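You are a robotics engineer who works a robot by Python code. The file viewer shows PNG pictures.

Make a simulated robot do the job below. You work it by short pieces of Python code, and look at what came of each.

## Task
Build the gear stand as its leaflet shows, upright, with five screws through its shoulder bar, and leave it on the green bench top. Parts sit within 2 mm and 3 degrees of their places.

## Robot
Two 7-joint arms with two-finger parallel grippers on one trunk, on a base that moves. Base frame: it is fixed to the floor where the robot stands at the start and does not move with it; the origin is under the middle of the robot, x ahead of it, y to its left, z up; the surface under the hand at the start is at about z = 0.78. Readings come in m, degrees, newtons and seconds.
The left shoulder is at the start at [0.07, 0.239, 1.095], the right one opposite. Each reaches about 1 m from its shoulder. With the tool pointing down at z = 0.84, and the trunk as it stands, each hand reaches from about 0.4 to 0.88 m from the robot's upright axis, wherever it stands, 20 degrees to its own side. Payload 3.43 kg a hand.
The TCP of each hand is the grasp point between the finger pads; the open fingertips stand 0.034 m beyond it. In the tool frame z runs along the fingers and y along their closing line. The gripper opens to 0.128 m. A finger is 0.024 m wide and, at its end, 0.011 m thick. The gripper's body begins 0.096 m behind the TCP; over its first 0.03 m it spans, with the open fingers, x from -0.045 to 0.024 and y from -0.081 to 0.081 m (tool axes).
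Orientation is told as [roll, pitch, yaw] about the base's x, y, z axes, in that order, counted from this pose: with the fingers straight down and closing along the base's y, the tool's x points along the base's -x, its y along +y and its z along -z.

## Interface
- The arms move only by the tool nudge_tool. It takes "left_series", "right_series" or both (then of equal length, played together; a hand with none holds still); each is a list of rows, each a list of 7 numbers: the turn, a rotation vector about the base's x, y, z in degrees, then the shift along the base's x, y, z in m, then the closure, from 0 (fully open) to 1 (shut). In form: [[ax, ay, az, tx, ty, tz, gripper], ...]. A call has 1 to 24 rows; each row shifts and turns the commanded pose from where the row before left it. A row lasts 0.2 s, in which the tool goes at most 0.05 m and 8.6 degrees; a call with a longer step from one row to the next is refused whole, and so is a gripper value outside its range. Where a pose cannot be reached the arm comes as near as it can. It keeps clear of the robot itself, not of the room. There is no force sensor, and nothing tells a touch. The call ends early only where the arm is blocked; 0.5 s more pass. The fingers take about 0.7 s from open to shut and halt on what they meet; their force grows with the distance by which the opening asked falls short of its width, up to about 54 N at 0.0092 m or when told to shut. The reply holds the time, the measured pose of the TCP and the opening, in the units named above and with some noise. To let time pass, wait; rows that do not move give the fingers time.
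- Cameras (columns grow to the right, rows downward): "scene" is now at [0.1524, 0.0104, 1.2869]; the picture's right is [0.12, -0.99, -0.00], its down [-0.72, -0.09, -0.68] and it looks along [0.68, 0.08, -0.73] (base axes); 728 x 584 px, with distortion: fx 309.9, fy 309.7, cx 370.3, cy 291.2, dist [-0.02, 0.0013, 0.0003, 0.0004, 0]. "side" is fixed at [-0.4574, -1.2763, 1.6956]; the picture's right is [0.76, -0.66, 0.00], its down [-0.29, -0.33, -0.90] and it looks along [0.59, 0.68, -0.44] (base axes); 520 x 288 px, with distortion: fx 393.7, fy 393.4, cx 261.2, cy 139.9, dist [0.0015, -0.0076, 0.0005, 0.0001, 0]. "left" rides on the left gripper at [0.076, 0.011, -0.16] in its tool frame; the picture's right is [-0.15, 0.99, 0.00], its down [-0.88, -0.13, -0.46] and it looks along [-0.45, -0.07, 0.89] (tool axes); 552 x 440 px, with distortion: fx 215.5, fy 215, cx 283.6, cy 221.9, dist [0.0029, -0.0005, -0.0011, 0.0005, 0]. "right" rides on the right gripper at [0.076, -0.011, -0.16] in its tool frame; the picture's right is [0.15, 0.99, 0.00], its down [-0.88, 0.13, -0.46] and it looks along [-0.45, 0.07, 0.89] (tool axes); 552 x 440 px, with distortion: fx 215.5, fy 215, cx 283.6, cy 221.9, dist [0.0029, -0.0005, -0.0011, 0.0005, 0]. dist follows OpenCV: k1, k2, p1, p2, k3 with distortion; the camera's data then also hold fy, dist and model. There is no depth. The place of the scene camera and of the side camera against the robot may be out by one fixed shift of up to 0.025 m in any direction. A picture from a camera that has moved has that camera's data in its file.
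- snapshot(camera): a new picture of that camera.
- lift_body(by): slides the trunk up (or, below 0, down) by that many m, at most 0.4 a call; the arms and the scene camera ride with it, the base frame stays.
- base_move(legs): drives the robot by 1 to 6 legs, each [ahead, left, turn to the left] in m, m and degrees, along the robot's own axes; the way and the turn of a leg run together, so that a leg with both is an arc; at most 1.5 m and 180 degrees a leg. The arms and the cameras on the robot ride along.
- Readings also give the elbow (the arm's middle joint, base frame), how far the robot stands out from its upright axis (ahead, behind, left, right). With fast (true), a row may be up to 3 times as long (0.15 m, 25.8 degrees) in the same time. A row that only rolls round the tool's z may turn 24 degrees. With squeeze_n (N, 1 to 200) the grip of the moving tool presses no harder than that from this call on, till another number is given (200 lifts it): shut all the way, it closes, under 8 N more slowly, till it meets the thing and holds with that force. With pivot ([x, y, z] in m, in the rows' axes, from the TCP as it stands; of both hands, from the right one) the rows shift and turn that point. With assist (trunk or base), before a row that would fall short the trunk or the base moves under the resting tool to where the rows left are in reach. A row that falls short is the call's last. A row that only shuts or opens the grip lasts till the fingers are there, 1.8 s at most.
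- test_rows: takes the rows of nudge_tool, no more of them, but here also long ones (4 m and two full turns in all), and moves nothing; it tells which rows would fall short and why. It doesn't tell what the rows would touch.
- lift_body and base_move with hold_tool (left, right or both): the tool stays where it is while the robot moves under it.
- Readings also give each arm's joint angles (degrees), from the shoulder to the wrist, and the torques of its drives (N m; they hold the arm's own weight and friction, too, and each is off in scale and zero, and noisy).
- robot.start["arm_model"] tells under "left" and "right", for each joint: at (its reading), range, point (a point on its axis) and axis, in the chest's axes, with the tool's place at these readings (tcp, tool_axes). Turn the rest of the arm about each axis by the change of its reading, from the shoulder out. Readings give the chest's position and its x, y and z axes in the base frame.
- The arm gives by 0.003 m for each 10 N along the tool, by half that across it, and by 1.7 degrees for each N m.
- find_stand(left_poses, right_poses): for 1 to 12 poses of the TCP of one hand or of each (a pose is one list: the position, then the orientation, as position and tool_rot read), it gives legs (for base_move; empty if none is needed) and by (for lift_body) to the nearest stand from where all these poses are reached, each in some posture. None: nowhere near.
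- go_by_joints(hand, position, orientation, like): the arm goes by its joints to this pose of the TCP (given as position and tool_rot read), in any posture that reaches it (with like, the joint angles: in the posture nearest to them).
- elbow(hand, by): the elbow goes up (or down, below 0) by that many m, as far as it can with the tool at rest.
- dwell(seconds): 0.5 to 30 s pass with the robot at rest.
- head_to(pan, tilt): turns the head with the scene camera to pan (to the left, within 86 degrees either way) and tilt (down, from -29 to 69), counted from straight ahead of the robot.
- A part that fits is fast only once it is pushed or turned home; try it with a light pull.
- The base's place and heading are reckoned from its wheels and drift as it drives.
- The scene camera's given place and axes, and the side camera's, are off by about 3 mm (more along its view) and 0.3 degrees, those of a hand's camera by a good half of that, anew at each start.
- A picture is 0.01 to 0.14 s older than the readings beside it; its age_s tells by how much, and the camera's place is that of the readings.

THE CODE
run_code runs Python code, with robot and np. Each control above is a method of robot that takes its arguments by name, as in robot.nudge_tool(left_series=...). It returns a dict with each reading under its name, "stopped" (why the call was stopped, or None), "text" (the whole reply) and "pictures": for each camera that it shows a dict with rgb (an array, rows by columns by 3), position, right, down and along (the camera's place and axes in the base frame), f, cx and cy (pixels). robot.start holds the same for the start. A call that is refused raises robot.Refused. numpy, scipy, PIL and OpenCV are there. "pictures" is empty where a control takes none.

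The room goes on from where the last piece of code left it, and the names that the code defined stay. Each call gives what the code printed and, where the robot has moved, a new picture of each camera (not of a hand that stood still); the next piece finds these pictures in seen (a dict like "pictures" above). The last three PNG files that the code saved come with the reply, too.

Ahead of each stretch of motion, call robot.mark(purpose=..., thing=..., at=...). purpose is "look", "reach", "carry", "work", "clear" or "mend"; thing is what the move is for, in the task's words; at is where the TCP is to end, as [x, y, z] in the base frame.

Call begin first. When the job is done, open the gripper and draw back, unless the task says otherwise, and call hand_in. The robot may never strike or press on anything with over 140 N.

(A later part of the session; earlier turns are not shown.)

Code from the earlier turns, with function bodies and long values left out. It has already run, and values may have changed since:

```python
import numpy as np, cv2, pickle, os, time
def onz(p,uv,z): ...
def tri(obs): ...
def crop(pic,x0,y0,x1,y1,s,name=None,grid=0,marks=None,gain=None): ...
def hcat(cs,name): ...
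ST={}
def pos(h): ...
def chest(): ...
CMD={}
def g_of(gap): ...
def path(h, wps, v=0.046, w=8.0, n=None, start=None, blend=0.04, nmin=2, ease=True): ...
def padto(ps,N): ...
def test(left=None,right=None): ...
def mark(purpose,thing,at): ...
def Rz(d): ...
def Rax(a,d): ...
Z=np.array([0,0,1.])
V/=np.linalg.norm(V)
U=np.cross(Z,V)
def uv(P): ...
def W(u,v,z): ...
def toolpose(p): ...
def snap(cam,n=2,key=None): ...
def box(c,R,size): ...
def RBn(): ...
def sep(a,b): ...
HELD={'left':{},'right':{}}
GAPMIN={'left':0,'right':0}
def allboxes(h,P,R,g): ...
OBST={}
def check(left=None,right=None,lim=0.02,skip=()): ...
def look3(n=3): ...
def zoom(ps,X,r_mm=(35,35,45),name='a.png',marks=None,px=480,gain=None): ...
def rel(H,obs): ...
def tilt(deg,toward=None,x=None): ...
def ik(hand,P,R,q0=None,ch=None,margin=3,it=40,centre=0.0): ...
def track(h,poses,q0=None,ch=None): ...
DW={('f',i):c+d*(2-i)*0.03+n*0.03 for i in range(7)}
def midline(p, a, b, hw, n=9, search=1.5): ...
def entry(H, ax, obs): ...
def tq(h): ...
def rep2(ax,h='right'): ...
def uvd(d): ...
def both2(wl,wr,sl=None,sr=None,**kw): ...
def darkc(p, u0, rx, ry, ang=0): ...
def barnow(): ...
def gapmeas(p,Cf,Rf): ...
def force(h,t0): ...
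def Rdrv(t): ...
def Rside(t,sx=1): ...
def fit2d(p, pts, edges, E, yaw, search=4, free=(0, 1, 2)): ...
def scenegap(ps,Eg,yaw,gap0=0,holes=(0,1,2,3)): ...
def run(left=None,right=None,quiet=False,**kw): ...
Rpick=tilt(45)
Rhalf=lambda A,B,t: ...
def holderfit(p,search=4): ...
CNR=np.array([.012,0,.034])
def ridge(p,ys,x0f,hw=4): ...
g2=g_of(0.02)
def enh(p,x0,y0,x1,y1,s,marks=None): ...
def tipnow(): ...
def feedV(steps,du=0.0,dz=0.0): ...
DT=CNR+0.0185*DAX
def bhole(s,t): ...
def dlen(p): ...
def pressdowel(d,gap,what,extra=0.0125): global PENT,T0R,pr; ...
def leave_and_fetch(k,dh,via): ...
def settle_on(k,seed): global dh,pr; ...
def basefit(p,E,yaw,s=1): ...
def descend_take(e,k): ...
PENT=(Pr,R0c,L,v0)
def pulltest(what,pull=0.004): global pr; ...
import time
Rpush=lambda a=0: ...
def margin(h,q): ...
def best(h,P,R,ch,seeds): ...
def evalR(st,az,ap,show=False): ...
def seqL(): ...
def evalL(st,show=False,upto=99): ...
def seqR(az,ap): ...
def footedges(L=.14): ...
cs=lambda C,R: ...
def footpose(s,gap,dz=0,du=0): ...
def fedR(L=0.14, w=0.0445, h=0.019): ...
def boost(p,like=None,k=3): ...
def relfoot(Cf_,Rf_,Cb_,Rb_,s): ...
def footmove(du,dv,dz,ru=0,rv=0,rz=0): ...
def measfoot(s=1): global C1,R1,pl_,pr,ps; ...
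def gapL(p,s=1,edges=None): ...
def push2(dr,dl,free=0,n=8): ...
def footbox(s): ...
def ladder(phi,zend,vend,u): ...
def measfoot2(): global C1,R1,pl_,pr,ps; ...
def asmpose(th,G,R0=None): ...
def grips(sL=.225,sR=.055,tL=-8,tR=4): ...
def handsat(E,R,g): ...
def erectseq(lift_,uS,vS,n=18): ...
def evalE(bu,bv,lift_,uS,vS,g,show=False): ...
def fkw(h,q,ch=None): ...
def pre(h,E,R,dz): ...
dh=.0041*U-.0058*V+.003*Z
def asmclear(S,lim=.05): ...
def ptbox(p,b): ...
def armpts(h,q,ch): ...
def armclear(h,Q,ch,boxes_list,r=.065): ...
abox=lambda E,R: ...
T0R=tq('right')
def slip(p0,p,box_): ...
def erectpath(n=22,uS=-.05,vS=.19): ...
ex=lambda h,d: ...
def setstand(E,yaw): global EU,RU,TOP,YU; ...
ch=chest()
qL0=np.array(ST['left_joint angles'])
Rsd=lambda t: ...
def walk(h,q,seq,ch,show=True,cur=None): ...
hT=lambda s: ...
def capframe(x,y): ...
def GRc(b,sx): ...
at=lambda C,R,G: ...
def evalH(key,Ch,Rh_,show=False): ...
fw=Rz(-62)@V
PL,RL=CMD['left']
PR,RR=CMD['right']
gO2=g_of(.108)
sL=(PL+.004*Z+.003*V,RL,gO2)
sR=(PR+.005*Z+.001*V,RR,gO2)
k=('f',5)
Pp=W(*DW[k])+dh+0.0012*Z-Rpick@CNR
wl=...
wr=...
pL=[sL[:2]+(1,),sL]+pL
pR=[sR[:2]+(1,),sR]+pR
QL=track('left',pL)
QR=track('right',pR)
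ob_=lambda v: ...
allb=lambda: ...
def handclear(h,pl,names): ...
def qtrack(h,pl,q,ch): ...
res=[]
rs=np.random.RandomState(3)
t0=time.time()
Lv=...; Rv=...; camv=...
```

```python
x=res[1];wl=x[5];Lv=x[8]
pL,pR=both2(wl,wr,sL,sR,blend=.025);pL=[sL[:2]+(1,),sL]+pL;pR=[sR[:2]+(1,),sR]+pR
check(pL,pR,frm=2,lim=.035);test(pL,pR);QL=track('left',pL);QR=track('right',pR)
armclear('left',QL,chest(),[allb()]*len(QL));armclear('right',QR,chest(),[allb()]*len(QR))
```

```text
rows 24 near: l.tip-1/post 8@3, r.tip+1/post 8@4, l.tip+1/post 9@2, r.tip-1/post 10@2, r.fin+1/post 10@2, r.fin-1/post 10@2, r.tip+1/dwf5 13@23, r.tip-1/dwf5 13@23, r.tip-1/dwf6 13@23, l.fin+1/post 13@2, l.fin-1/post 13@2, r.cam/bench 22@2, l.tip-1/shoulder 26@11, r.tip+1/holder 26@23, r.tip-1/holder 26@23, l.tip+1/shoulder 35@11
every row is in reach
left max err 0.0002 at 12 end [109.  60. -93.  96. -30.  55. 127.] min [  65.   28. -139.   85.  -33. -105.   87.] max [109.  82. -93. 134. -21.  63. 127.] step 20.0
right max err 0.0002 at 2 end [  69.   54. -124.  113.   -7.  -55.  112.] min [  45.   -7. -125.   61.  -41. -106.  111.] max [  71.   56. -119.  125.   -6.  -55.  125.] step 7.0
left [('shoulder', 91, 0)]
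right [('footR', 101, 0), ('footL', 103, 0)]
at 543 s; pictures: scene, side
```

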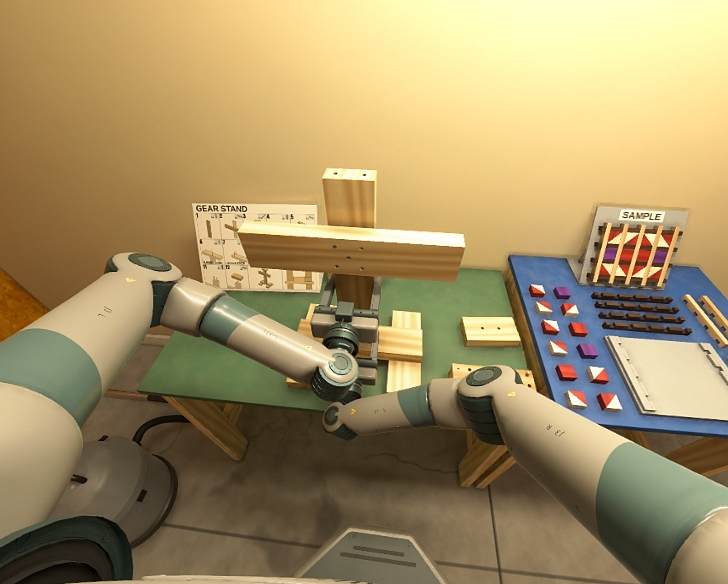

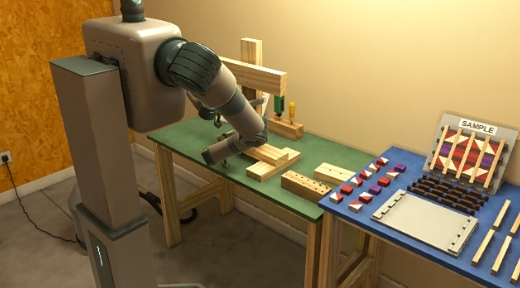

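```python
gO2=g_of(.114);sL=(sL[0],RL,gO2);sR=(sR[0],RR,gO2)
bL=[(sL[0]-d*V,RL,gO2) for d in(.012,.04,.062)];bR=[(sR[0]-d*V+.1*d*Z,RR,gO2) for d in(.012,.04,.065)]
pL,pR=both2(wl[1:],wr[1:],bL[-1],bR[-1],blend=.025);pL=[sL[:2]+(1,),sL]+bL+pL;pR=[sR[:2]+(1,),sR]+bR+pR
check(pL,pR,frm=5,lim=.035);test(pL,pR);QL=track('left',pL)
```

```text
rows 25 near: r.tip+1/dwf5 13@24, r.tip-1/dwf5 13@24, r.tip-1/dwf6 13@24, l.tip-1/shoulder 26@13, r.tip+1/holder 26@24, r.tip-1/holder 26@24, l.tip+1/post 30@6, l.tip-1/post 32@5, r.tip+1/post 34@5, r.tip-1/post 34@5, l.tip+1/shoulder 34@13
every row is in reach
left max err 0.0002 at 11 end [108.  60. -91.  96. -31.  55. 128.] min [  64.   27. -140.   85.  -37. -109.   87.] max [108.  82. -91. 134. -21.  64. 128.] step 26.0
at 543 s; pictures: scene, side
```

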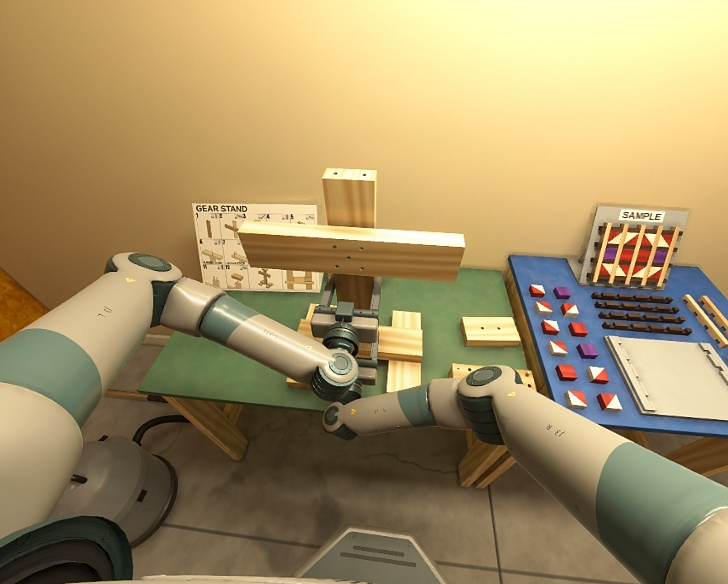

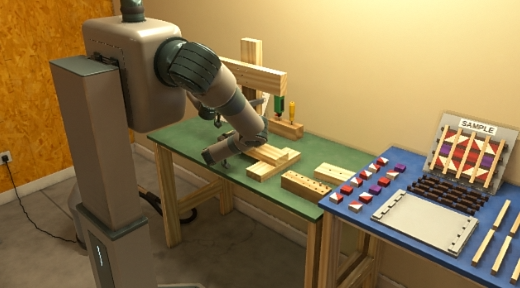

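```python
w2=[(wl[1][0]-.02*Z+.015*U,)+wl[1][1:],(wl[2][0]+.025*U-.02*Z+.015*V,)+wl[2][1:],(wl[3][0]+.025*U+.01*Z,)+wl[3][1:],wl[4]]
pL,pR=both2(w2,wr[1:],bL[-1],bR[-1],blend=.025);pL=[sL[:2]+(1,),sL]+bL+pL;pR=[sR[:2]+(1,),sR]+bR+pR
check(pL,pR,frm=7,lim=.06);test(pL,pR);QL=track('left',pL)
```

```text
rows 26 near: r.tip-1/dwf5 13@25, r.tip+1/dwf5 13@25, r.tip-1/dwf6 13@25, r.tip+1/holder 26@25, r.tip-1/holder 26@25, r.tip+1/dwf6 36@25, l.tip-1/post 40@7, r.tip-1/post 44@7, r.tip+1/post 44@7, r.fin-1/dwf6 45@25, r.fin+1/dwf6 45@25, r.fin-1/dwf5 46@25, r.fin+1/dwf5 46@25, r.fin-1/blue 48@25, r.cam/bench 50@7, l.tip-1/shoulder 53@12, r.fin+1/holder 54@25, r.fin-1/holder 54@25, r.tip-1/blue 54@25, l.fin-1/shoulder 54@12, l.tip+1/post 55@7, l.fin+1/shoulder 56@7, l.tip+1/shoulder 56@7, r.body/blue 60@25
every row is in reach
left max err 0.0002 at 10 end [ 86.  56. -58.  96. -49.  65. 141.] min [  44.   27. -139.   80.  -50. -109.   93.] max [ 96.  81. -58. 133. -27.  75. 141.] step 45.0
at 543 s; pictures: scene, side
```

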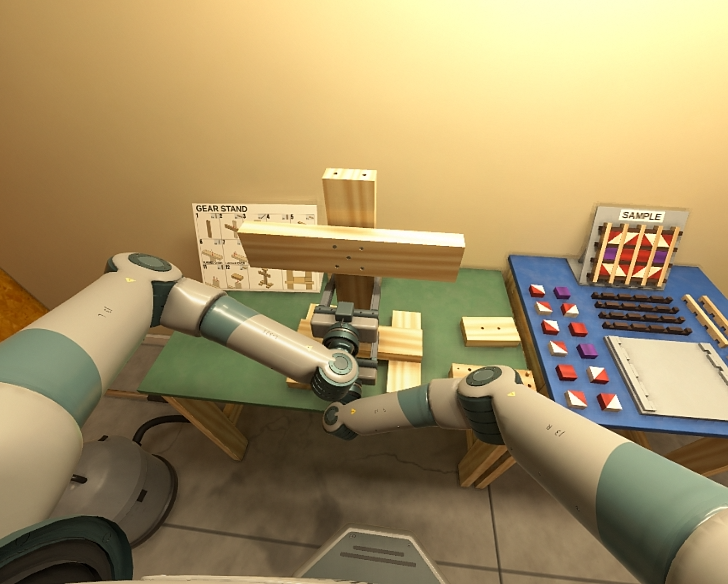

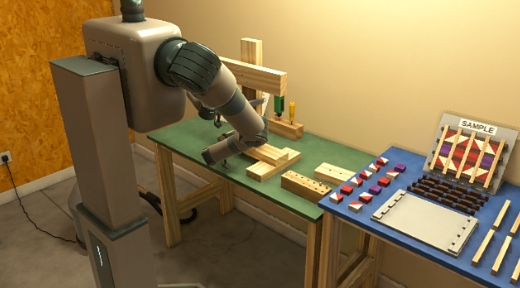

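```python
res=[];rs=np.random.RandomState(4);t0=time.time()
for it in range(160):
    w=[(W(rs.uniform(.08,.2),rs.uniform(.08,.11),rs.uniform(1.04,1.09)),Rz(-rs.uniform(25,55))@tilt(rs.uniform(50,88)),.8),(W(rs.uniform(.26,.30),rs.uniform(.15,.26),rs.uniform(1.12,1.18)),Rz(-rs.uniform(50,80))@tilt(rs.uniform(55,85)),1),(W(rs.uniform(.23,.26),rs.uniform(.17,.24),rs.uniform(1.3,1.34)),Rz(-rs.uniform(65,82))@tilt(rs.uniform(60,78)),1),(Lv[0],Lv[1],1)]
    p_=path('left',w,start=bL[-1],blend=.025);Q,em=qtrack('left',bL+p_,qL0,ch)
    if em>.001: continue
    st=np.abs(np.diff(Q,axis=0)).max(1);mg=min(margin('left',q) for q in Q)
    res.append((st.sum()+5*st.max()-5*min(mg,14),mg,st.max(),st.sum(),w,p_,Q))
res.sort(key=lambda x:x[0]);print(len(res),time.time()-t0)
for x in res[:8]: print(np.round(x[:4]),len(x[5]),[uv(w[0]).round(2) for w in x[4][:3]],x[6][-1].round(0),round(handclear('left',x[5][2:],['shoulder'])*1e3))
```

```text
50 13.18554973602295
[240.   6.  15. 197.] 24 [array([0.09, 0.1 , 1.07]), array([0.29, 0.16, 1.13]), array([0.23, 0.22, 1.34])] [ 115.   59. -101.   96.  -26.   53.  123.] 42
[256.   5.  15. 209.] 25 [array([0.11, 0.09, 1.04]), array([0.29, 0.22, 1.13]), array([0.24, 0.2 , 1.31])] [108.  60. -91.  96. -31.  55. 128.] 48
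[272.   6.  20. 202.] 21 [array([0.12, 0.1 , 1.07]), array([0.28, 0.16, 1.12]), array([0.24, 0.22, 1.32])] [113.  59. -99.  96. -27.  54. 124.] 51
[272.   3.  14. 215.] 25 [array([0.09, 0.08, 1.08]), array([0.29, 0.24, 1.16]), array([0.24, 0.23, 1.31])] [ 116.   59. -104.   96.  -24.   53.  122.] 21
[274.   6.  18. 216.] 22 [array([0.1 , 0.09, 1.07]), array([0.26, 0.2 , 1.15]), array([0.23, 0.19, 1.32])] [ 127.   57. -120.   96.  -13.   50.  112.] 23
[277.   3.  16. 214.] 23 [array([0.12, 0.08, 1.08]), array([0.27, 0.18, 1.17]), array([0.25, 0.21, 1.33])] [ 124.   58. -115.   96.  -16.   51.  115.] 22
[278.   6.  19. 213.] 21 [array([0.13, 0.1 , 1.08]), array([0.29, 0.18, 1.15]), array([0.25, 0.22, 1.31])] [ 123.   58. -113.   96.  -18.   51.  117.] 32
[279.   6.  20. 210.] 20 [array([0.15, 0.08, 1.06]), array([0.28, 0.18, 1.15]), array([0.26, 0.21, 1.33])] [ 114.   59. -101.   96.  -26.   53.  123.] 47
at 543 s; pictures: none, as the robot has not moved
```

```python
pL=res[1][5];pR=path('right',wr[1:],start=bR[-1],blend=.025,n=len(pL)-4);pR=padto(pR,len(pL))
pL=[sL[:2]+(1,),sL]+bL+pL;pR=[sR[:2]+(1,),sR]+bR+pR
check(pL,pR,frm=6,lim=.04);test(pL,pR)
mark('clear','gear stand',bR[-1][0])
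r=run(left=pL[:5],right=pR[:5],quiet=True);print(r['stopped'])
ps=snap('scene',3)
```

```text
rows 30 near: r.tip+1/dwf5 13@25, r.tip-1/dwf5 13@25, r.tip-1/dwf6 13@25, r.tip+1/holder 26@25, r.tip-1/holder 26@25, l.tip+1/post 30@6, l.cam/r.wrist 34@6, r.tip+1/dwf6 36@24, l.tip-1/post 36@6, l.cam/r.aux 37@6, r.tip-1/post 38@6, r.tip+1/post 38@6
every row is in reach
None
at 545 s; pictures: scene, right, left, side
```

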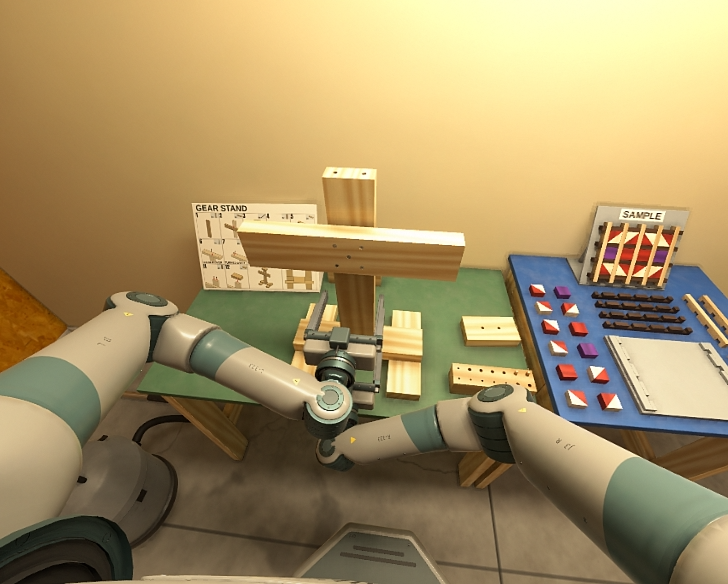

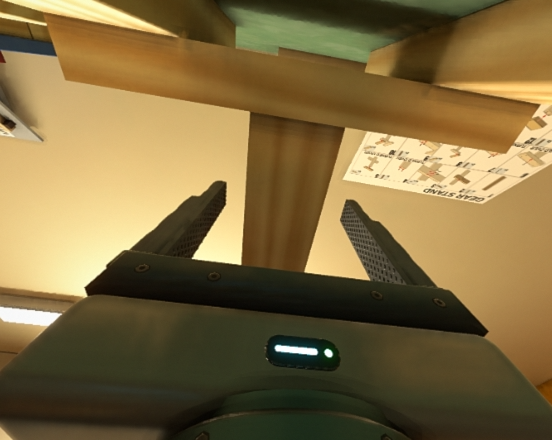

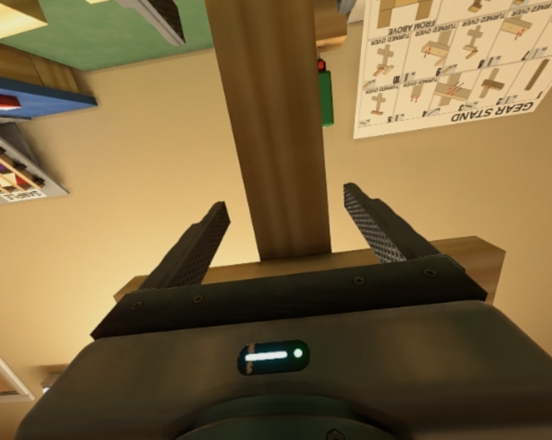

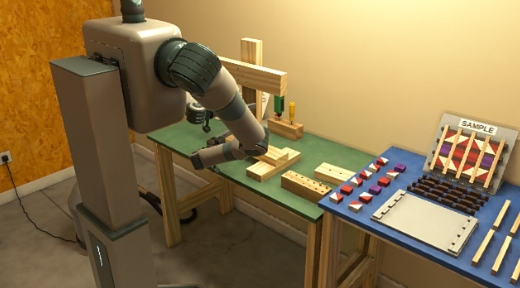

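```python
mark('reach','dowel for the top of the post',Pp)
test(pL[5:],pR[5:])
r=run(left=pL[5:],right=pR[5:],quiet=True);print(r['stopped'],ST['left_joint angles'],ST['right_joint angles']);rep2(Z,'left');rep2(Z,'right')
e=settle_on(k,dh)
pl_=snap('left',5);ps=snap('scene',5)
hT0=lambda s:TOP+s*.025*(Rz(YU)@U)
zoom([pl_,ps],TOP,(65,65),'b.png',marks=np.array([hT0(1),hT0(-1)]),px=600,gain=1.2)
```

```text
every row is in reach
None [122.5, 58.8, -112.0, 97.4, -18.4, 51.0, 117.1] [58.4, 57.1, -109.8, 114.2, -4.6, -55.2, 102.3]
t 553.3 tcp [0.0488 0.1651 1.462 ] lag uvz [ 1.1 -1.5  3.9] gap 0.0 rot [-0.4 -0.1  0. ] other [-0.4809  0.1032  0.8955] tq [19.88 -9.5  13.35 -1.87  1.16 -0.39  0.08]
t 553.3 tcp [-0.4809  0.1032  0.8955] lag uvz [ 1.3 -0.8 -0.3] gap 0.0197 rot [ 0.1  0.  -0.1] other [0.0488 0.1651 1.462 ] tq [16.91  5.92  5.87  3.88 -0.72 -0.11  0.12]
holder shift u,v,z mm [ 5.5 -7.   1.4] 5 0.36
corner - hole [-2.7  1.7 22. ]
at 553 s; pictures: scene, right, left, side, a.png, b.png
```

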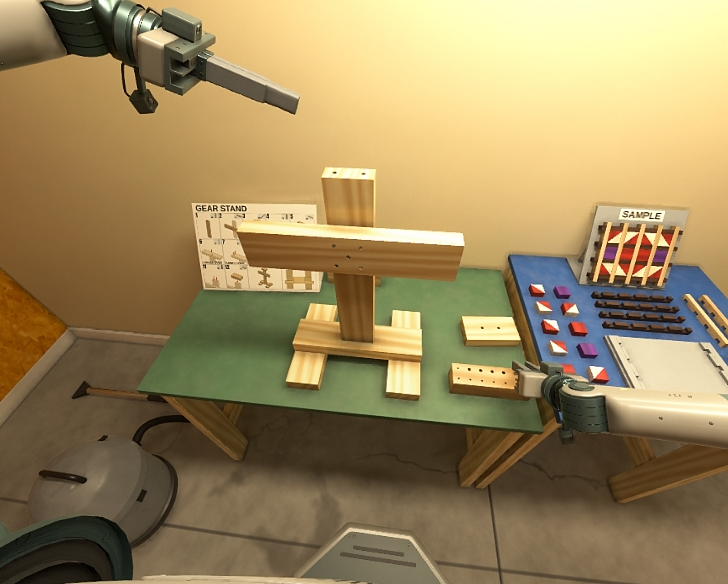

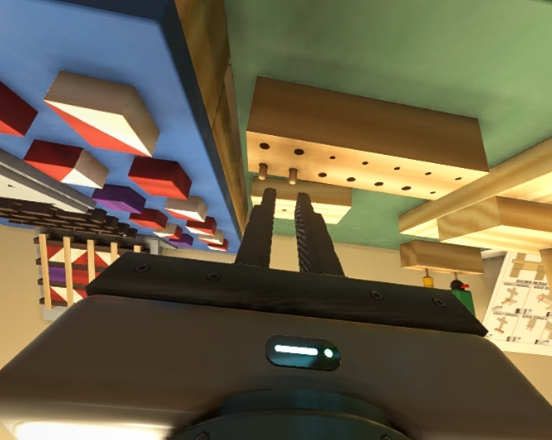

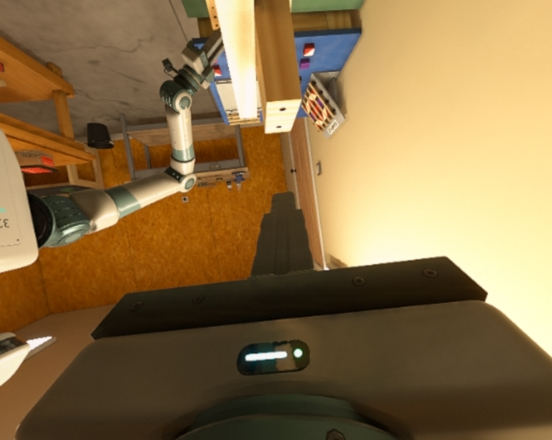

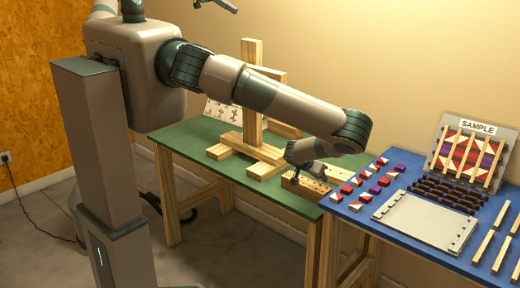

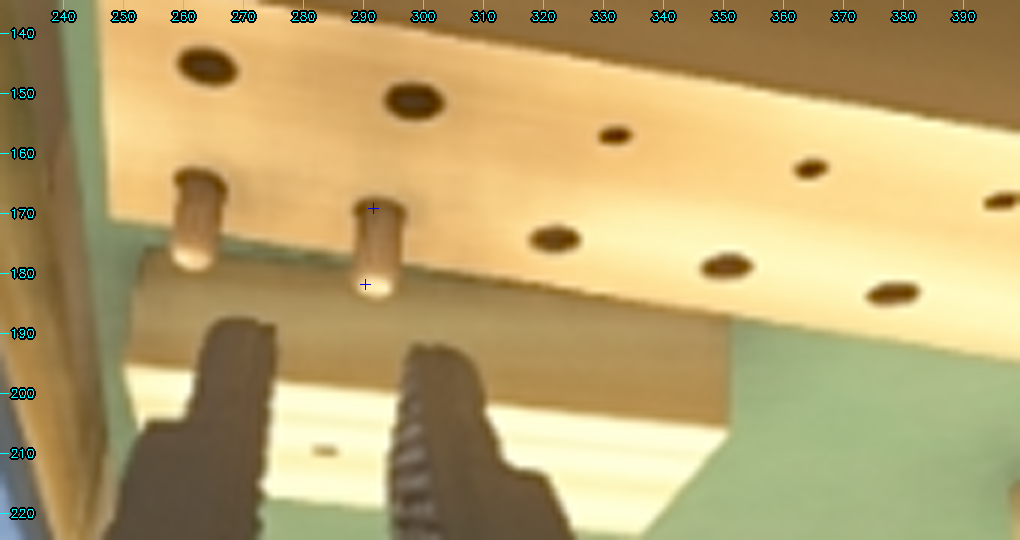

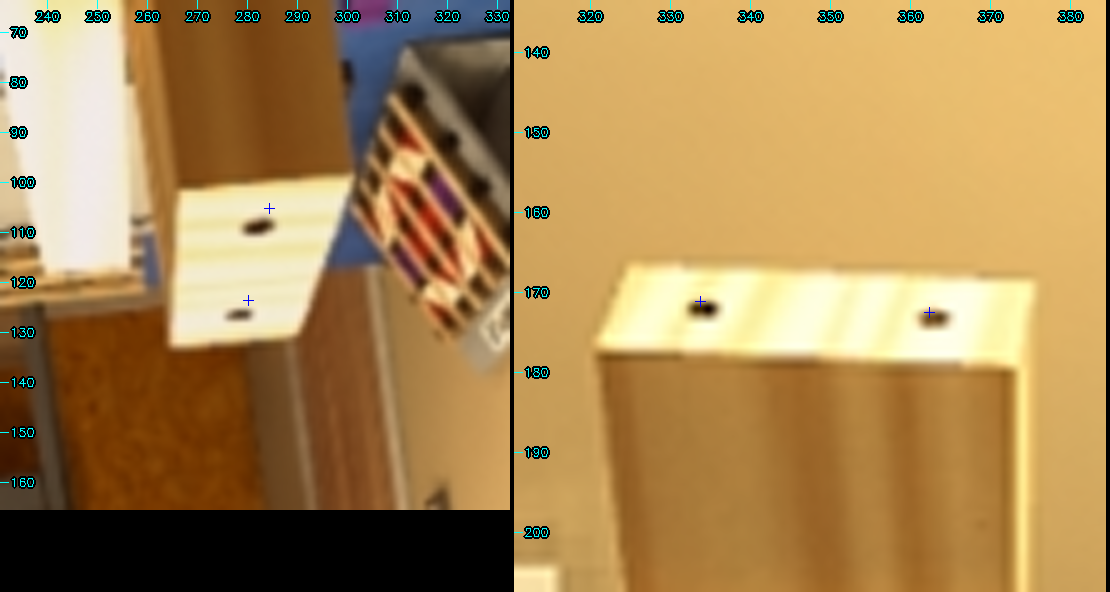

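```python
hL={1:darkc(pl_,(282.2,108.8),3.4,1.6,-8),-1:darkc(pl_,(278.2,126.4),2.8,1.2,-8)};hS={1:darkc(ps,(334.1,172),2,1.2,0),-1:darkc(ps,(363,173.2),2,1.2,0)}
HT={}
for s_ in(1,-1): HT[s_],er=tri([(pl_,hL[s_]),(ps,hS[s_])]);print(s_,uv(HT[s_]),er,uv(onz(pl_,hL[s_],1.3395)))
print(np.linalg.norm(HT[1]-HT[-1]))
up=descend_take(e-.0008*U,k)
P0,R0c=CMD['right'];Rt_=Rz(20)@Rpick
Pi=HT[1]+.010*Z-Rt_@DT
wr=[(P0+.09*Z+.02*V,),(W(-.41,.17,1.25),tilt(42)),(W(-.3,.18,1.40),Rz(15)@Rpick),(Pi+.03*Z-.04*U,Rt_),(Pi,)]
pR=up+path('right',wr,start=up[-1],blend=.04)+[(Pi,Rt_,1)]
check(right=pR,frm=2,lim=.07);test(right=pR);QR=track('right',pR);armclear('right',QR,chest(),[allb()]*len(QR))
```

```text
1 [-0.0269  0.1879  1.3381] [array([-0.74, -1.25]), array([ 0.28, -0.89])] [-0.0271  0.1886  1.3395]
-1 [-0.0769  0.1875  1.3382] [array([-0.56, -0.94]), array([ 0.25, -0.83])] [-0.0769  0.1881  1.3395]
0.04996610807764157
gap 0.0059
rows 24 near: r.dowel/holder 7@2, r.dowel/post 13@22, r.tip-1/dwf6 15@2, r.tip+1/holder 24@2, r.tip-1/holder 24@2, r.dowel/dwf6 25@2, r.tip+1/post 30@22, r.tip-1/post 30@22, r.tip+1/dwf6 34@2, l.tip-1/r.fin+1 41@22, l.tip+1/r.fin+1 44@22, r.fin-1/dwf6 45@2, r.fin+1/dwf6 45@2, l.tip-1/r.tip+1 50@22, l.tip+1/r.tip+1 50@22, r.fin+1/holder 51@2, r.fin-1/holder 51@2, l.fin-1/r.body 52@22, l.tip-1/r.body 56@22, l.tip-1/r.aux 57@22, r.body/blue 57@2, r.fin+1/post 58@22, r.fin-1/post 58@22, r.fin-1/blue 58@2, l.tip-1/r.fin-1 62@22, l.tip+1/r.aux 64@22, r.tip-1/blue 64@2, l.tip+1/r.fin-1 64@22, r.cam/blue 66@2, l.tip+1/r.body 66@22, l.tip-1/r.tip-1 67@22, l.tip+1/r.tip-1 67@22, r.dowel/bench 67@2, l.fin+1/r.body 68@22
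every row is in reach
right max err 0.0001 at 1 end [112.   9. -89. 104.  68. -77.  79.] min [  56.    9. -109.  104.   -6.  -78.   68.] max [113.  60. -88. 130.  71. -55. 103.] step 8.0
right [('blue', 119, 0)]
at 555 s; pictures: scene, right, side
```

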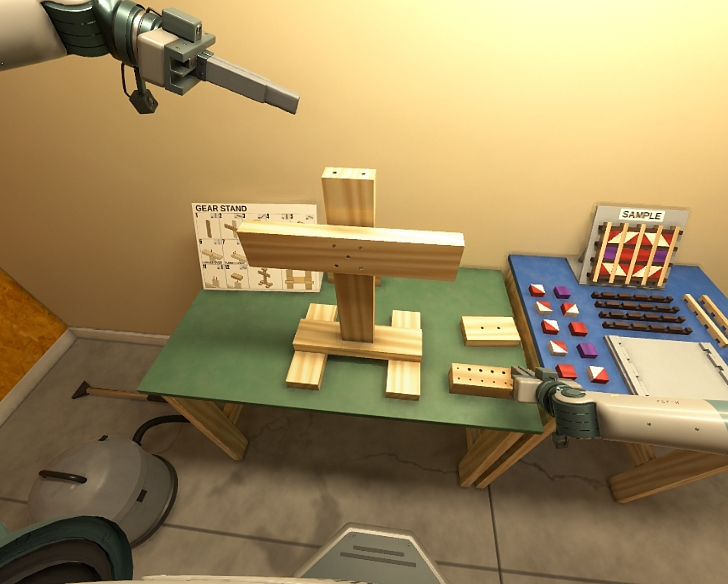

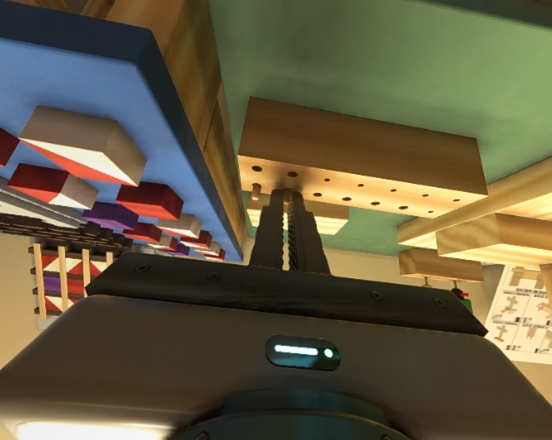

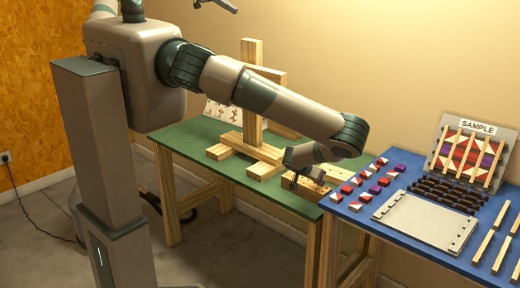

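```python
mark('carry','dowel to the left hole in the top of the post',Pi)
r=run(right=pR,quiet=True);print(r['stopped'],ST['right_joint angles']);rep2(Z)
pr,pl_,ps=look3(5)
P,R=toolpose(pr);tip=P+R@DT
zoom([pr,pl_,ps],HT[1]+.008*Z,(30,35,35),'a.png',marks=np.array([HT[1],tip]),px=480,gain=1.1)
```

```text
None [112.2, 9.4, -89.3, 104.6, 67.8, -77.4, 79.4]
t 561.0 tcp [-0.0331  0.1749  1.3989] lag uvz [ 0.7 -1.5  0.2] gap 0.0059 rot [ 0.2 -0.1 -0.1] other [0.0492 0.1664 1.4633] tq [26.28  0.43  8.63 -2.55 -0.78  0.24  0.02]
at 561 s; pictures: scene, right, side, a.png
```

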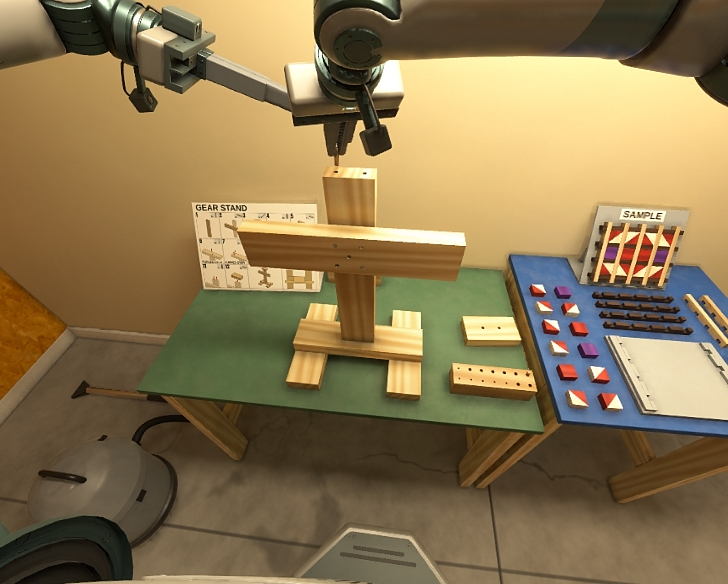

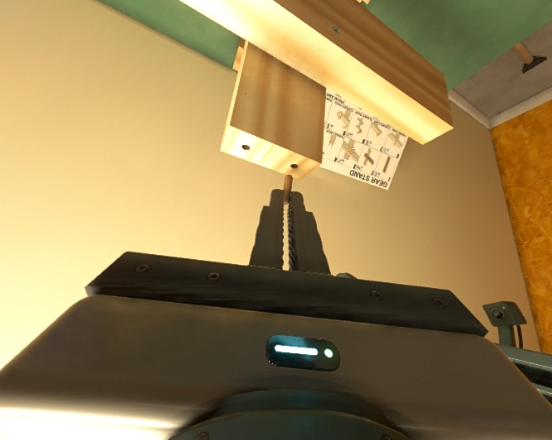

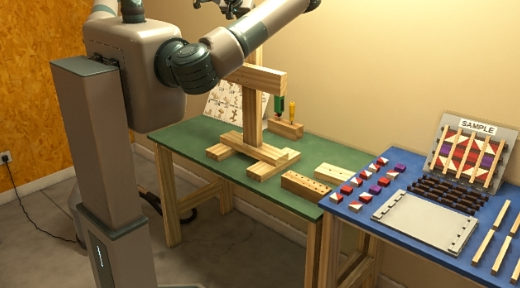

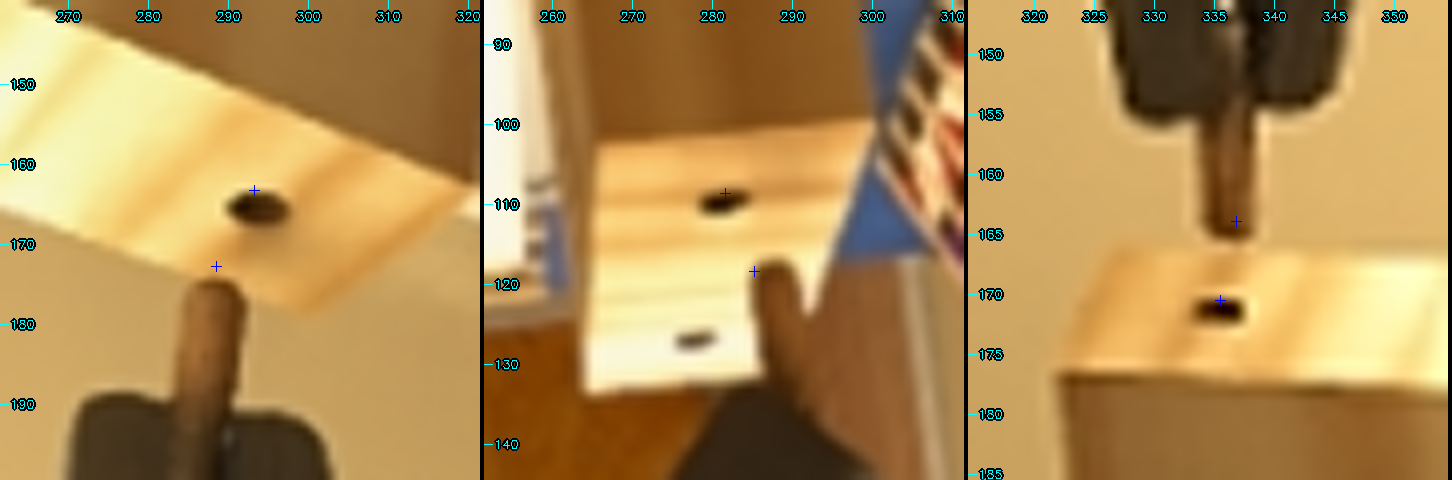

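```python
h1=darkc(pr,(293.7,165.5),3.9,2.3,5);h2=darkc(pl_,(281.5,109.7),3.3,1.7,-8);print(h1,h2)
mR=midline(pr,(288.1,178),(287.2,187),4.0,n=7,search=1.2);m2=midline(pl_,(288.3,121),(289.3,129.5),3.1,n=7,search=1.2)
d,dr=entry(HT[1],-Z,[(pr,h1,*mR),(pl_,h2,*m2)])
dt=rel(HT[1],[(pr,h1,(288.4,175.7)),(pl_,h2,(288,118.3))])
```

```text
[293.8299 165.7332] [281.5034 109.7293]
  midline [288.34 178.02] [287.21 187.  ] width [8.1 8.1 8.  7.9 8.1 8.1 8.1] res 0.12
  midline [288.13 121.02] [288.73 129.57] width [6.5 6.5 6.1 7.5 6.2 5.4 5.4] res 0.79
entry-hole u,v,z mm [-1.1  7.  -0. ] axis off deg u,v,z [2.4 3.4 0.2]
tip-hole u,v,z mm [-2.   6.4  9.3] [array([-0.19,  0.31]), array([-0.2 , -0.25])]
at 561 s; pictures: none, as the robot has not moved
```

```python
P0,R0c=CMD['right'];P1=P0+.0018*U-.0064*V-.0055*Z
run(right=path('right',[(P1,R0c)],v=.004)+[(P1,R0c,1)],quiet=True)
pr,pl_,ps=look3(5)
zoom([pr,pl_,ps],HT[1]+.008*Z,(25,30,30),'a.png',px=480,gain=1.0)
```

```text
at 562 s; pictures: scene, right, side, a.png
```

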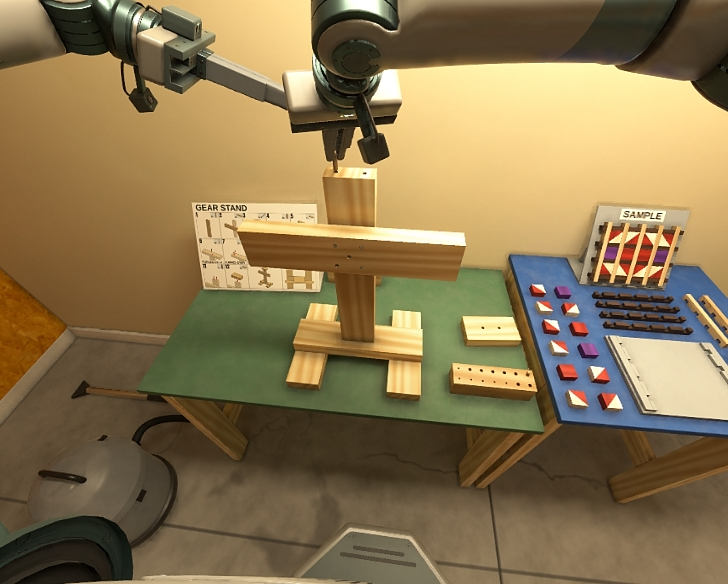

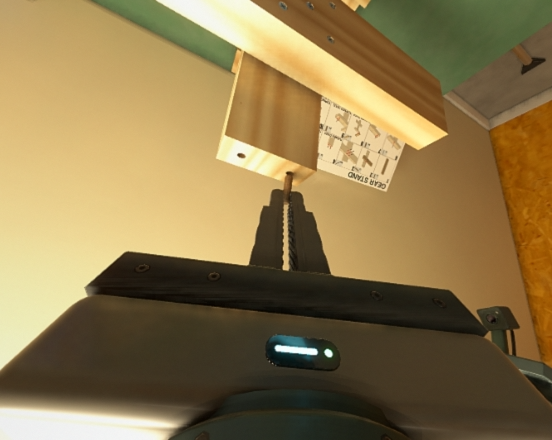

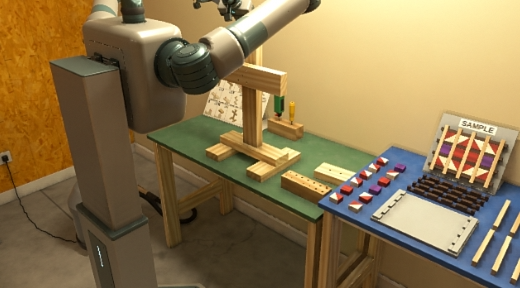

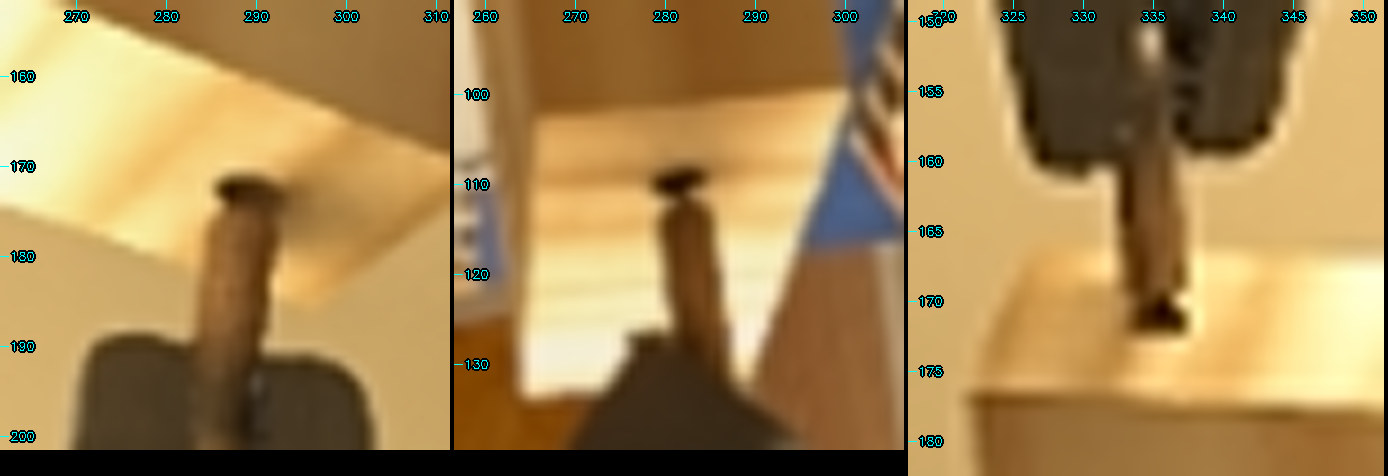

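```python
h1=np.array([289.2,173.0]);h2=np.array([281.5,109.75])
m2=midline(pl_,(282.5,115),(283.7,124),3.1,n=7,search=1.2)
d,dr=entry(HT[1],-Z,[(pr,h1,*mR),(pl_,h2,*m2)])
dt=rel(HT[1],[(pr,h1,(288.6,175.7)),(pl_,h2,(282.2,112.8))])
```

```text
midline [282.32 115.02] [283.54 124.02] width [6.5 6.2 6.4 6.6 6.8 6.5 6.1] res 0.04
entry-hole u,v,z mm [-0.2  0.1  0. ] axis off deg u,v,z [ 0.8 -0.1  0. ]
tip-hole u,v,z mm [-0.3  0.3  3.2] [array([-0.1 ,  0.15]), array([-0.1 , -0.13])]
at 562 s; pictures: none, as the robot has not moved
```

```python
def pressdown(d,gap,what,extra=.0125):
    global pr,T0R,PENT
    P0,R0c=CMD['right'];P1=P0-d;L=CMD['right'][0]-pos('right');T0R=tq('right');z0=pos('right')[2]
    mark('work',what,P1-(gap+.0135)*Z)
    s=(P1-.0005*Z,R0c,1)
    run(right=[s]+path('right',[(P1-(gap+.004)*Z,)],start=s,v=.004),quiet=True)
    lag=uvd(CMD['right'][0]-pos('right')-L)*1e3;F=force('right',T0R)[0];print('stage 1 lag',lag.round(1),F)
    if -lag[2]>3 and -F[2]>7: print('NOT IN');return False
    fw=R0c[:,2]*[1,1,0];fw/=np.linalg.norm(fw);R2=Rax(np.cross(Z,fw),.8)@R0c
    run(right=path('right',[(P1-(gap+.0135+extra)*Z-.002*fw+(R0c-R2)@CNR,R2)],v=.005),quiet=True)
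    print('went',round((z0-pos('right')[2]-gap)*1e3,1),'lag',(uvd(CMD['right'][0]-pos('right')-L)*1e3).round(1),'F',force('right',T0R)[0]);PENT=(P1,R0c,L)
    pr=snap('right',4);print(dlen(pr)[8:]);return True
def pullup(what,pull=.004):
    global pr
    P1,R0c,L=PENT;Pn=pos('right');Pb=P1.copy();Pb[2]=Pn[2]+L[2]+pull
    mark('work',what+' (light pull)',Pn)
    run(right=path('right',[(Pb,R0c)],v=.008),quiet=True);print('moved',(uvd(pos('right')-Pn)*1e3).round(1),'lag',(uvd(CMD['right'][0]-pos('right')-L)*1e3).round(1),'F',force('right',T0R)[0])
    pr=snap('right',4);print(dlen(pr)[8:])
ok=pressdown(-.0002*U+.0002*V,.0035,'dowel into the top of the post')
pl_=snap('left',4)
hcat([crop(pr,262,165,312,215,11,grid=5,gain=.7),crop(pl_,258,92,308,142,11,grid=5,gain=.9)],'a.png')
```

```text
stage 1 lag [ 0.7  0.3 -1.5] [ 0.4 -2.9 -3. ]
went 13.1 lag [ -0.8  -0.2 -12.7] F [ -2.3  -4.2 -26.6]
[(184, 113), (185, 112), (186, 82), (187, 57), (188, 56), (189, 56), (190, 56), (191, 57), (192, 56), (193, 55), (194, 51), (195, 51), (196, 51), (197, 51), (198, 52), (199, 51), (200, 50), (201, 57), (202, 63), (203, 75), (204, 110), (205, 128), (206, 160), (207, 171), (208, 171), (209, 161), (210, 156), (211, 159)]
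at 565 s; pictures: scene, right, side, a.png
```

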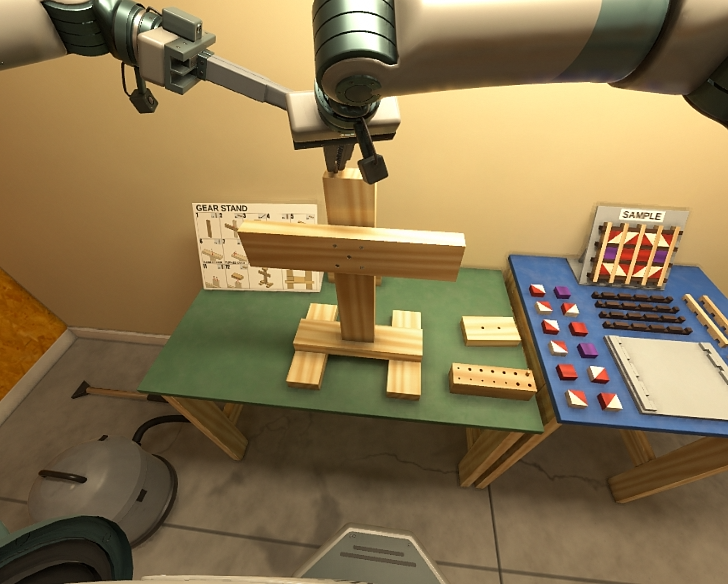

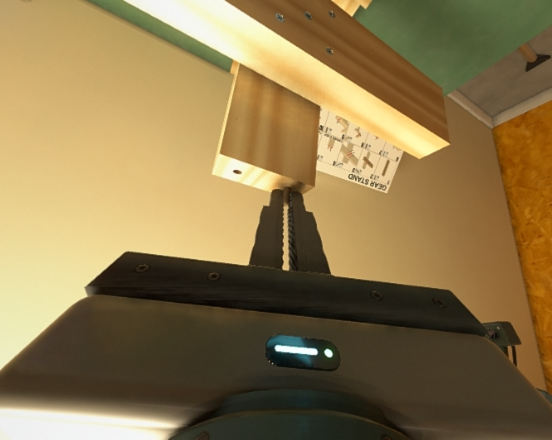

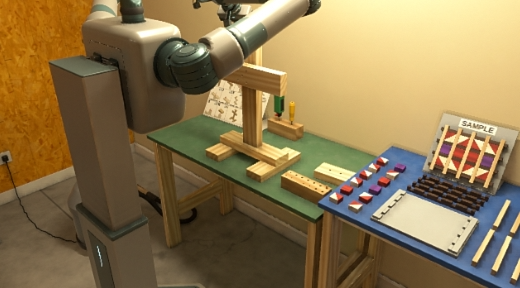

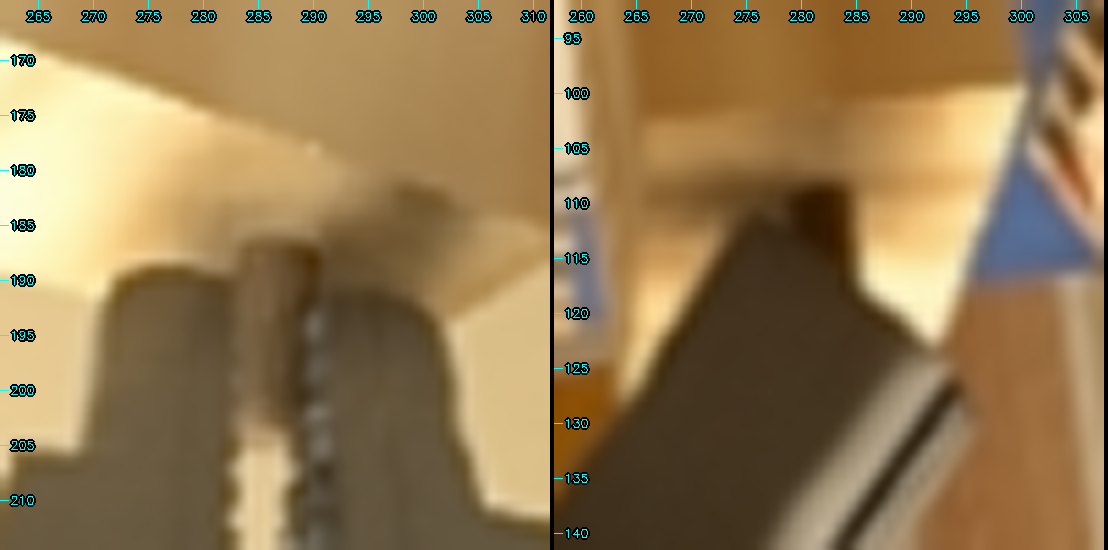

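```python
P0,R0c=CMD['right'];z1=pos('right')[2]
run(right=[(P0-.0015*Z,R0c,1),(P0-.003*Z,R0c,1)],quiet=True);print('more',round((z1-pos('right')[2])*1e3,1),force('right',T0R)[0])
pr=snap('right',4);print(dlen(pr)[8:]);pa=pr
pullup('dowel in the top of the post')
pl_=snap('left',4)
hcat([crop(pa,268,175,305,212,10,grid=5,gain=.7),crop(pr,268,175,305,212,10,grid=5,gain=.7),crop(pl_,262,97,299,134,10,grid=5,gain=.9)],'a.png')
```

```text
more 3.3 [ -1.1  -2.8 -26.7]
[(184, 110), (185, 94), (186, 83), (187, 80), (188, 76), (189, 54), (190, 48), (191, 52), (192, 54), (193, 53), (194, 49), (195, 49), (196, 50), (197, 50), (198, 51), (199, 50), (200, 49), (201, 49), (202, 50), (203, 52), (204, 61), (205, 72), (206, 101), (207, 128), (208, 144), (209, 161), (210, 156), (211, 158)]
moved [2.8 1.4 1.2] lag [-0.5 -0.3  2.8] F [ 1.7  1.5 12.6]
[(184, 108), (185, 90), (186, 77), (187, 74), (188, 71), (189, 61), (190, 48), (191, 50), (192, 52), (193, 52), (194, 48), (195, 47), (196, 48), (197, 48), (198, 50), (199, 48), (200, 46), (201, 46), (202, 47), (203, 47), (204, 52), (205, 62), (206, 84), (207, 131), (208, 140), (209, 151), (210, 146), (211, 152)]
at 567 s; pictures: scene, side, a.png
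```

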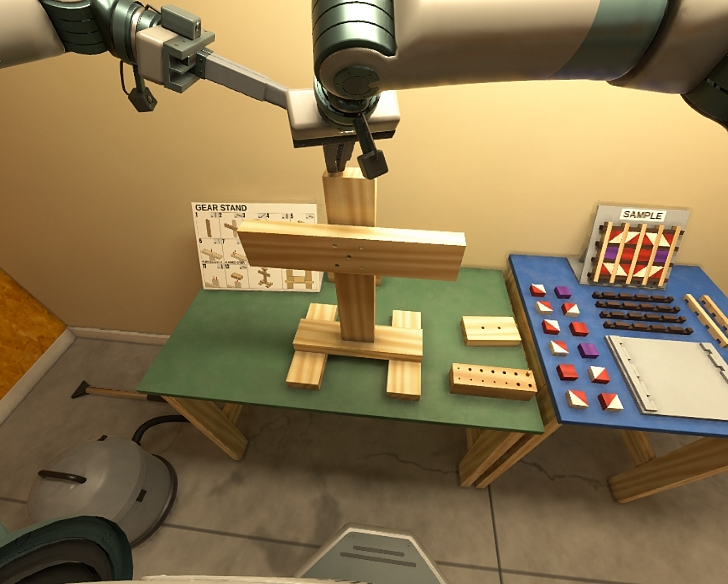

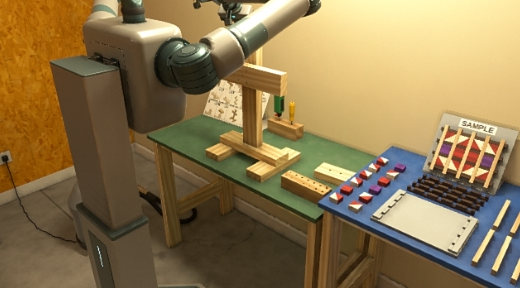

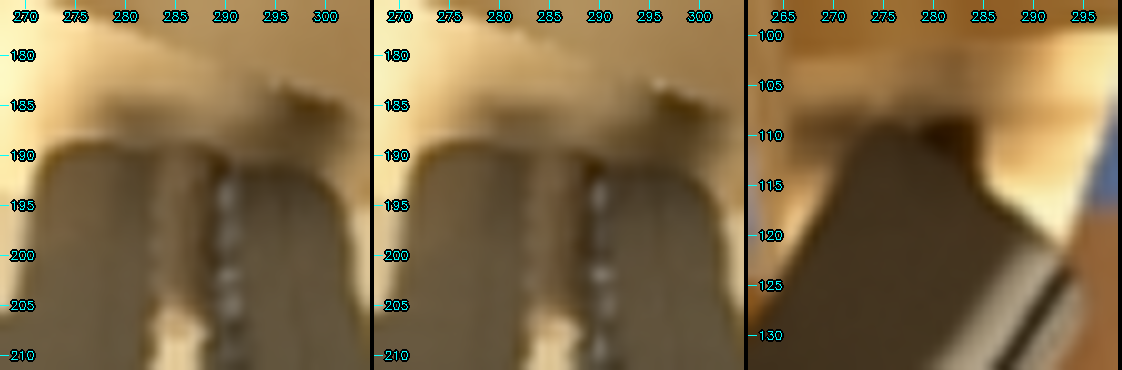

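```python
HELD['right'].clear();GAPMIN['right']=0
setstand(W(-.0519,.188,.8545),-.5)
OBST['td1']=box(hT0(1)+.008*Z,RBn(),[.008,.008,.017])
k=('f',6);Pp=W(*DW[k])+dh+0.0012*Z-Rpick@CNR+.001*U
P0,R0c=CMD['right'];s=(P0-.002*Z,R0c,g2)
pl=[s]+path('right',[(P0+.035*Z,),(W(-.3,.18,1.40),Rz(15)@Rpick),(W(-.42,.17,1.25),tilt(42)),(Pp+.1*Z+.0*V,Rpick),(Pp+.022*Z-.001*V,)],start=s,blend=.03)
pl[1:1]=[(P0+.008*Z,R0c,g2)] if np.linalg.norm(pl[1][0]-P0)>.012 else []
check(right=pl,frm=1,lim=.03);test(right=pl);print(np.round([uvd(p[0]-P0) for p in pl[:5]],3))
```

```text
rows 24 near: r.tip-1/td1 1@1, r.tip+1/post 8@1, r.tip-1/post 8@1, r.tip+1/td1 9@1, r.tip+1/dwf6 11@23, r.tip-1/dwf6 11@23, r.fin-1/blue 21@22, r.tip+1/holder 25@23, r.tip-1/holder 25@23, r.tip-1/blue 27@22
every row is in reach
[[ 0.     0.    -0.002]
 [ 0.     0.     0.008]
 [ 0.     0.     0.014]
 [-0.017  0.001  0.032]
 [-0.058  0.003  0.032]]
at 567 s; pictures: scene, side
```

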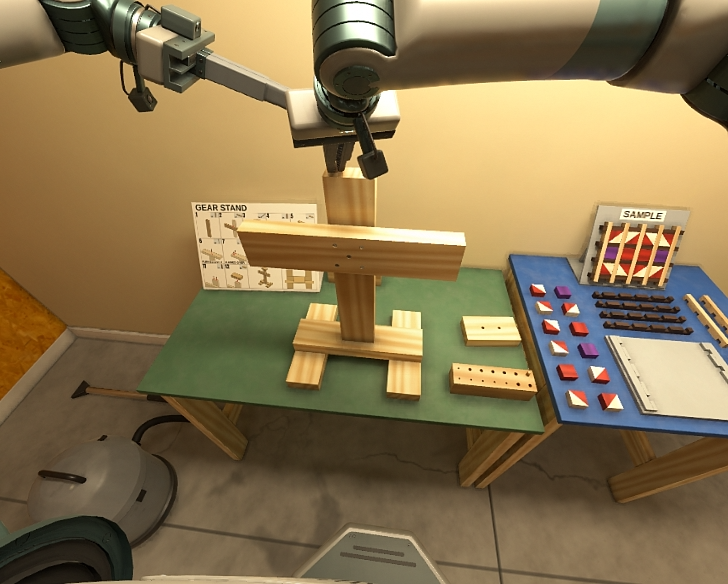

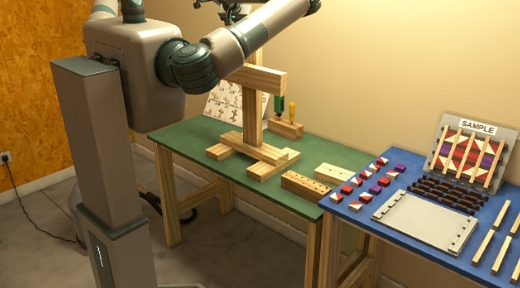

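```python
rise=[(P0+dz*Z,R0c,g2) for dz in(.008,.024,.034)]
pl=[s]+rise+path('right',[(W(-.3,.18,1.405),Rz(15)@Rpick),(W(-.42,.17,1.25),tilt(42)),(Pp+.1*Z+.0*V,Rpick),(Pp+.022*Z-.001*V,)],start=rise[-1],blend=.04)
check(right=pl,frm=3,lim=.04);test(right=pl)
mark('reach','last dowel',Pp)
r=run(right=pl,quiet=True);print(r['stopped'],ST['right_joint angles'])
e=settle_on(k,dh)
pl_=snap('left',5);ps=snap('scene',5)
zoom([pl_,ps],TOP,(55,55),'b.png',px=600,gain=1.2)
```

```text
rows 25 near: r.tip+1/dwf6 11@24, r.tip-1/dwf6 11@24, r.tip-1/td1 17@3, r.tip+1/td1 17@3, r.fin-1/blue 21@23, r.tip+1/holder 25@24, r.tip-1/holder 25@24, r.tip-1/blue 27@23, l.tip-1/r.fin+1 30@3, l.tip+1/r.fin+1 32@3, r.tip+1/post 34@3, r.tip-1/post 34@3, l.tip-1/r.tip+1 36@3, l.tip+1/r.tip+1 37@3
every row is in reach
None [58.2, 60.2, -109.6, 113.1, -5.6, -51.1, 102.1]
holder shift u,v,z mm [ 3.4 -6.7  2.5] 5 0.36
corner - hole [-0.6  0.9 20.4]
at 574 s; pictures: scene, right, side, a.png, b.png
```

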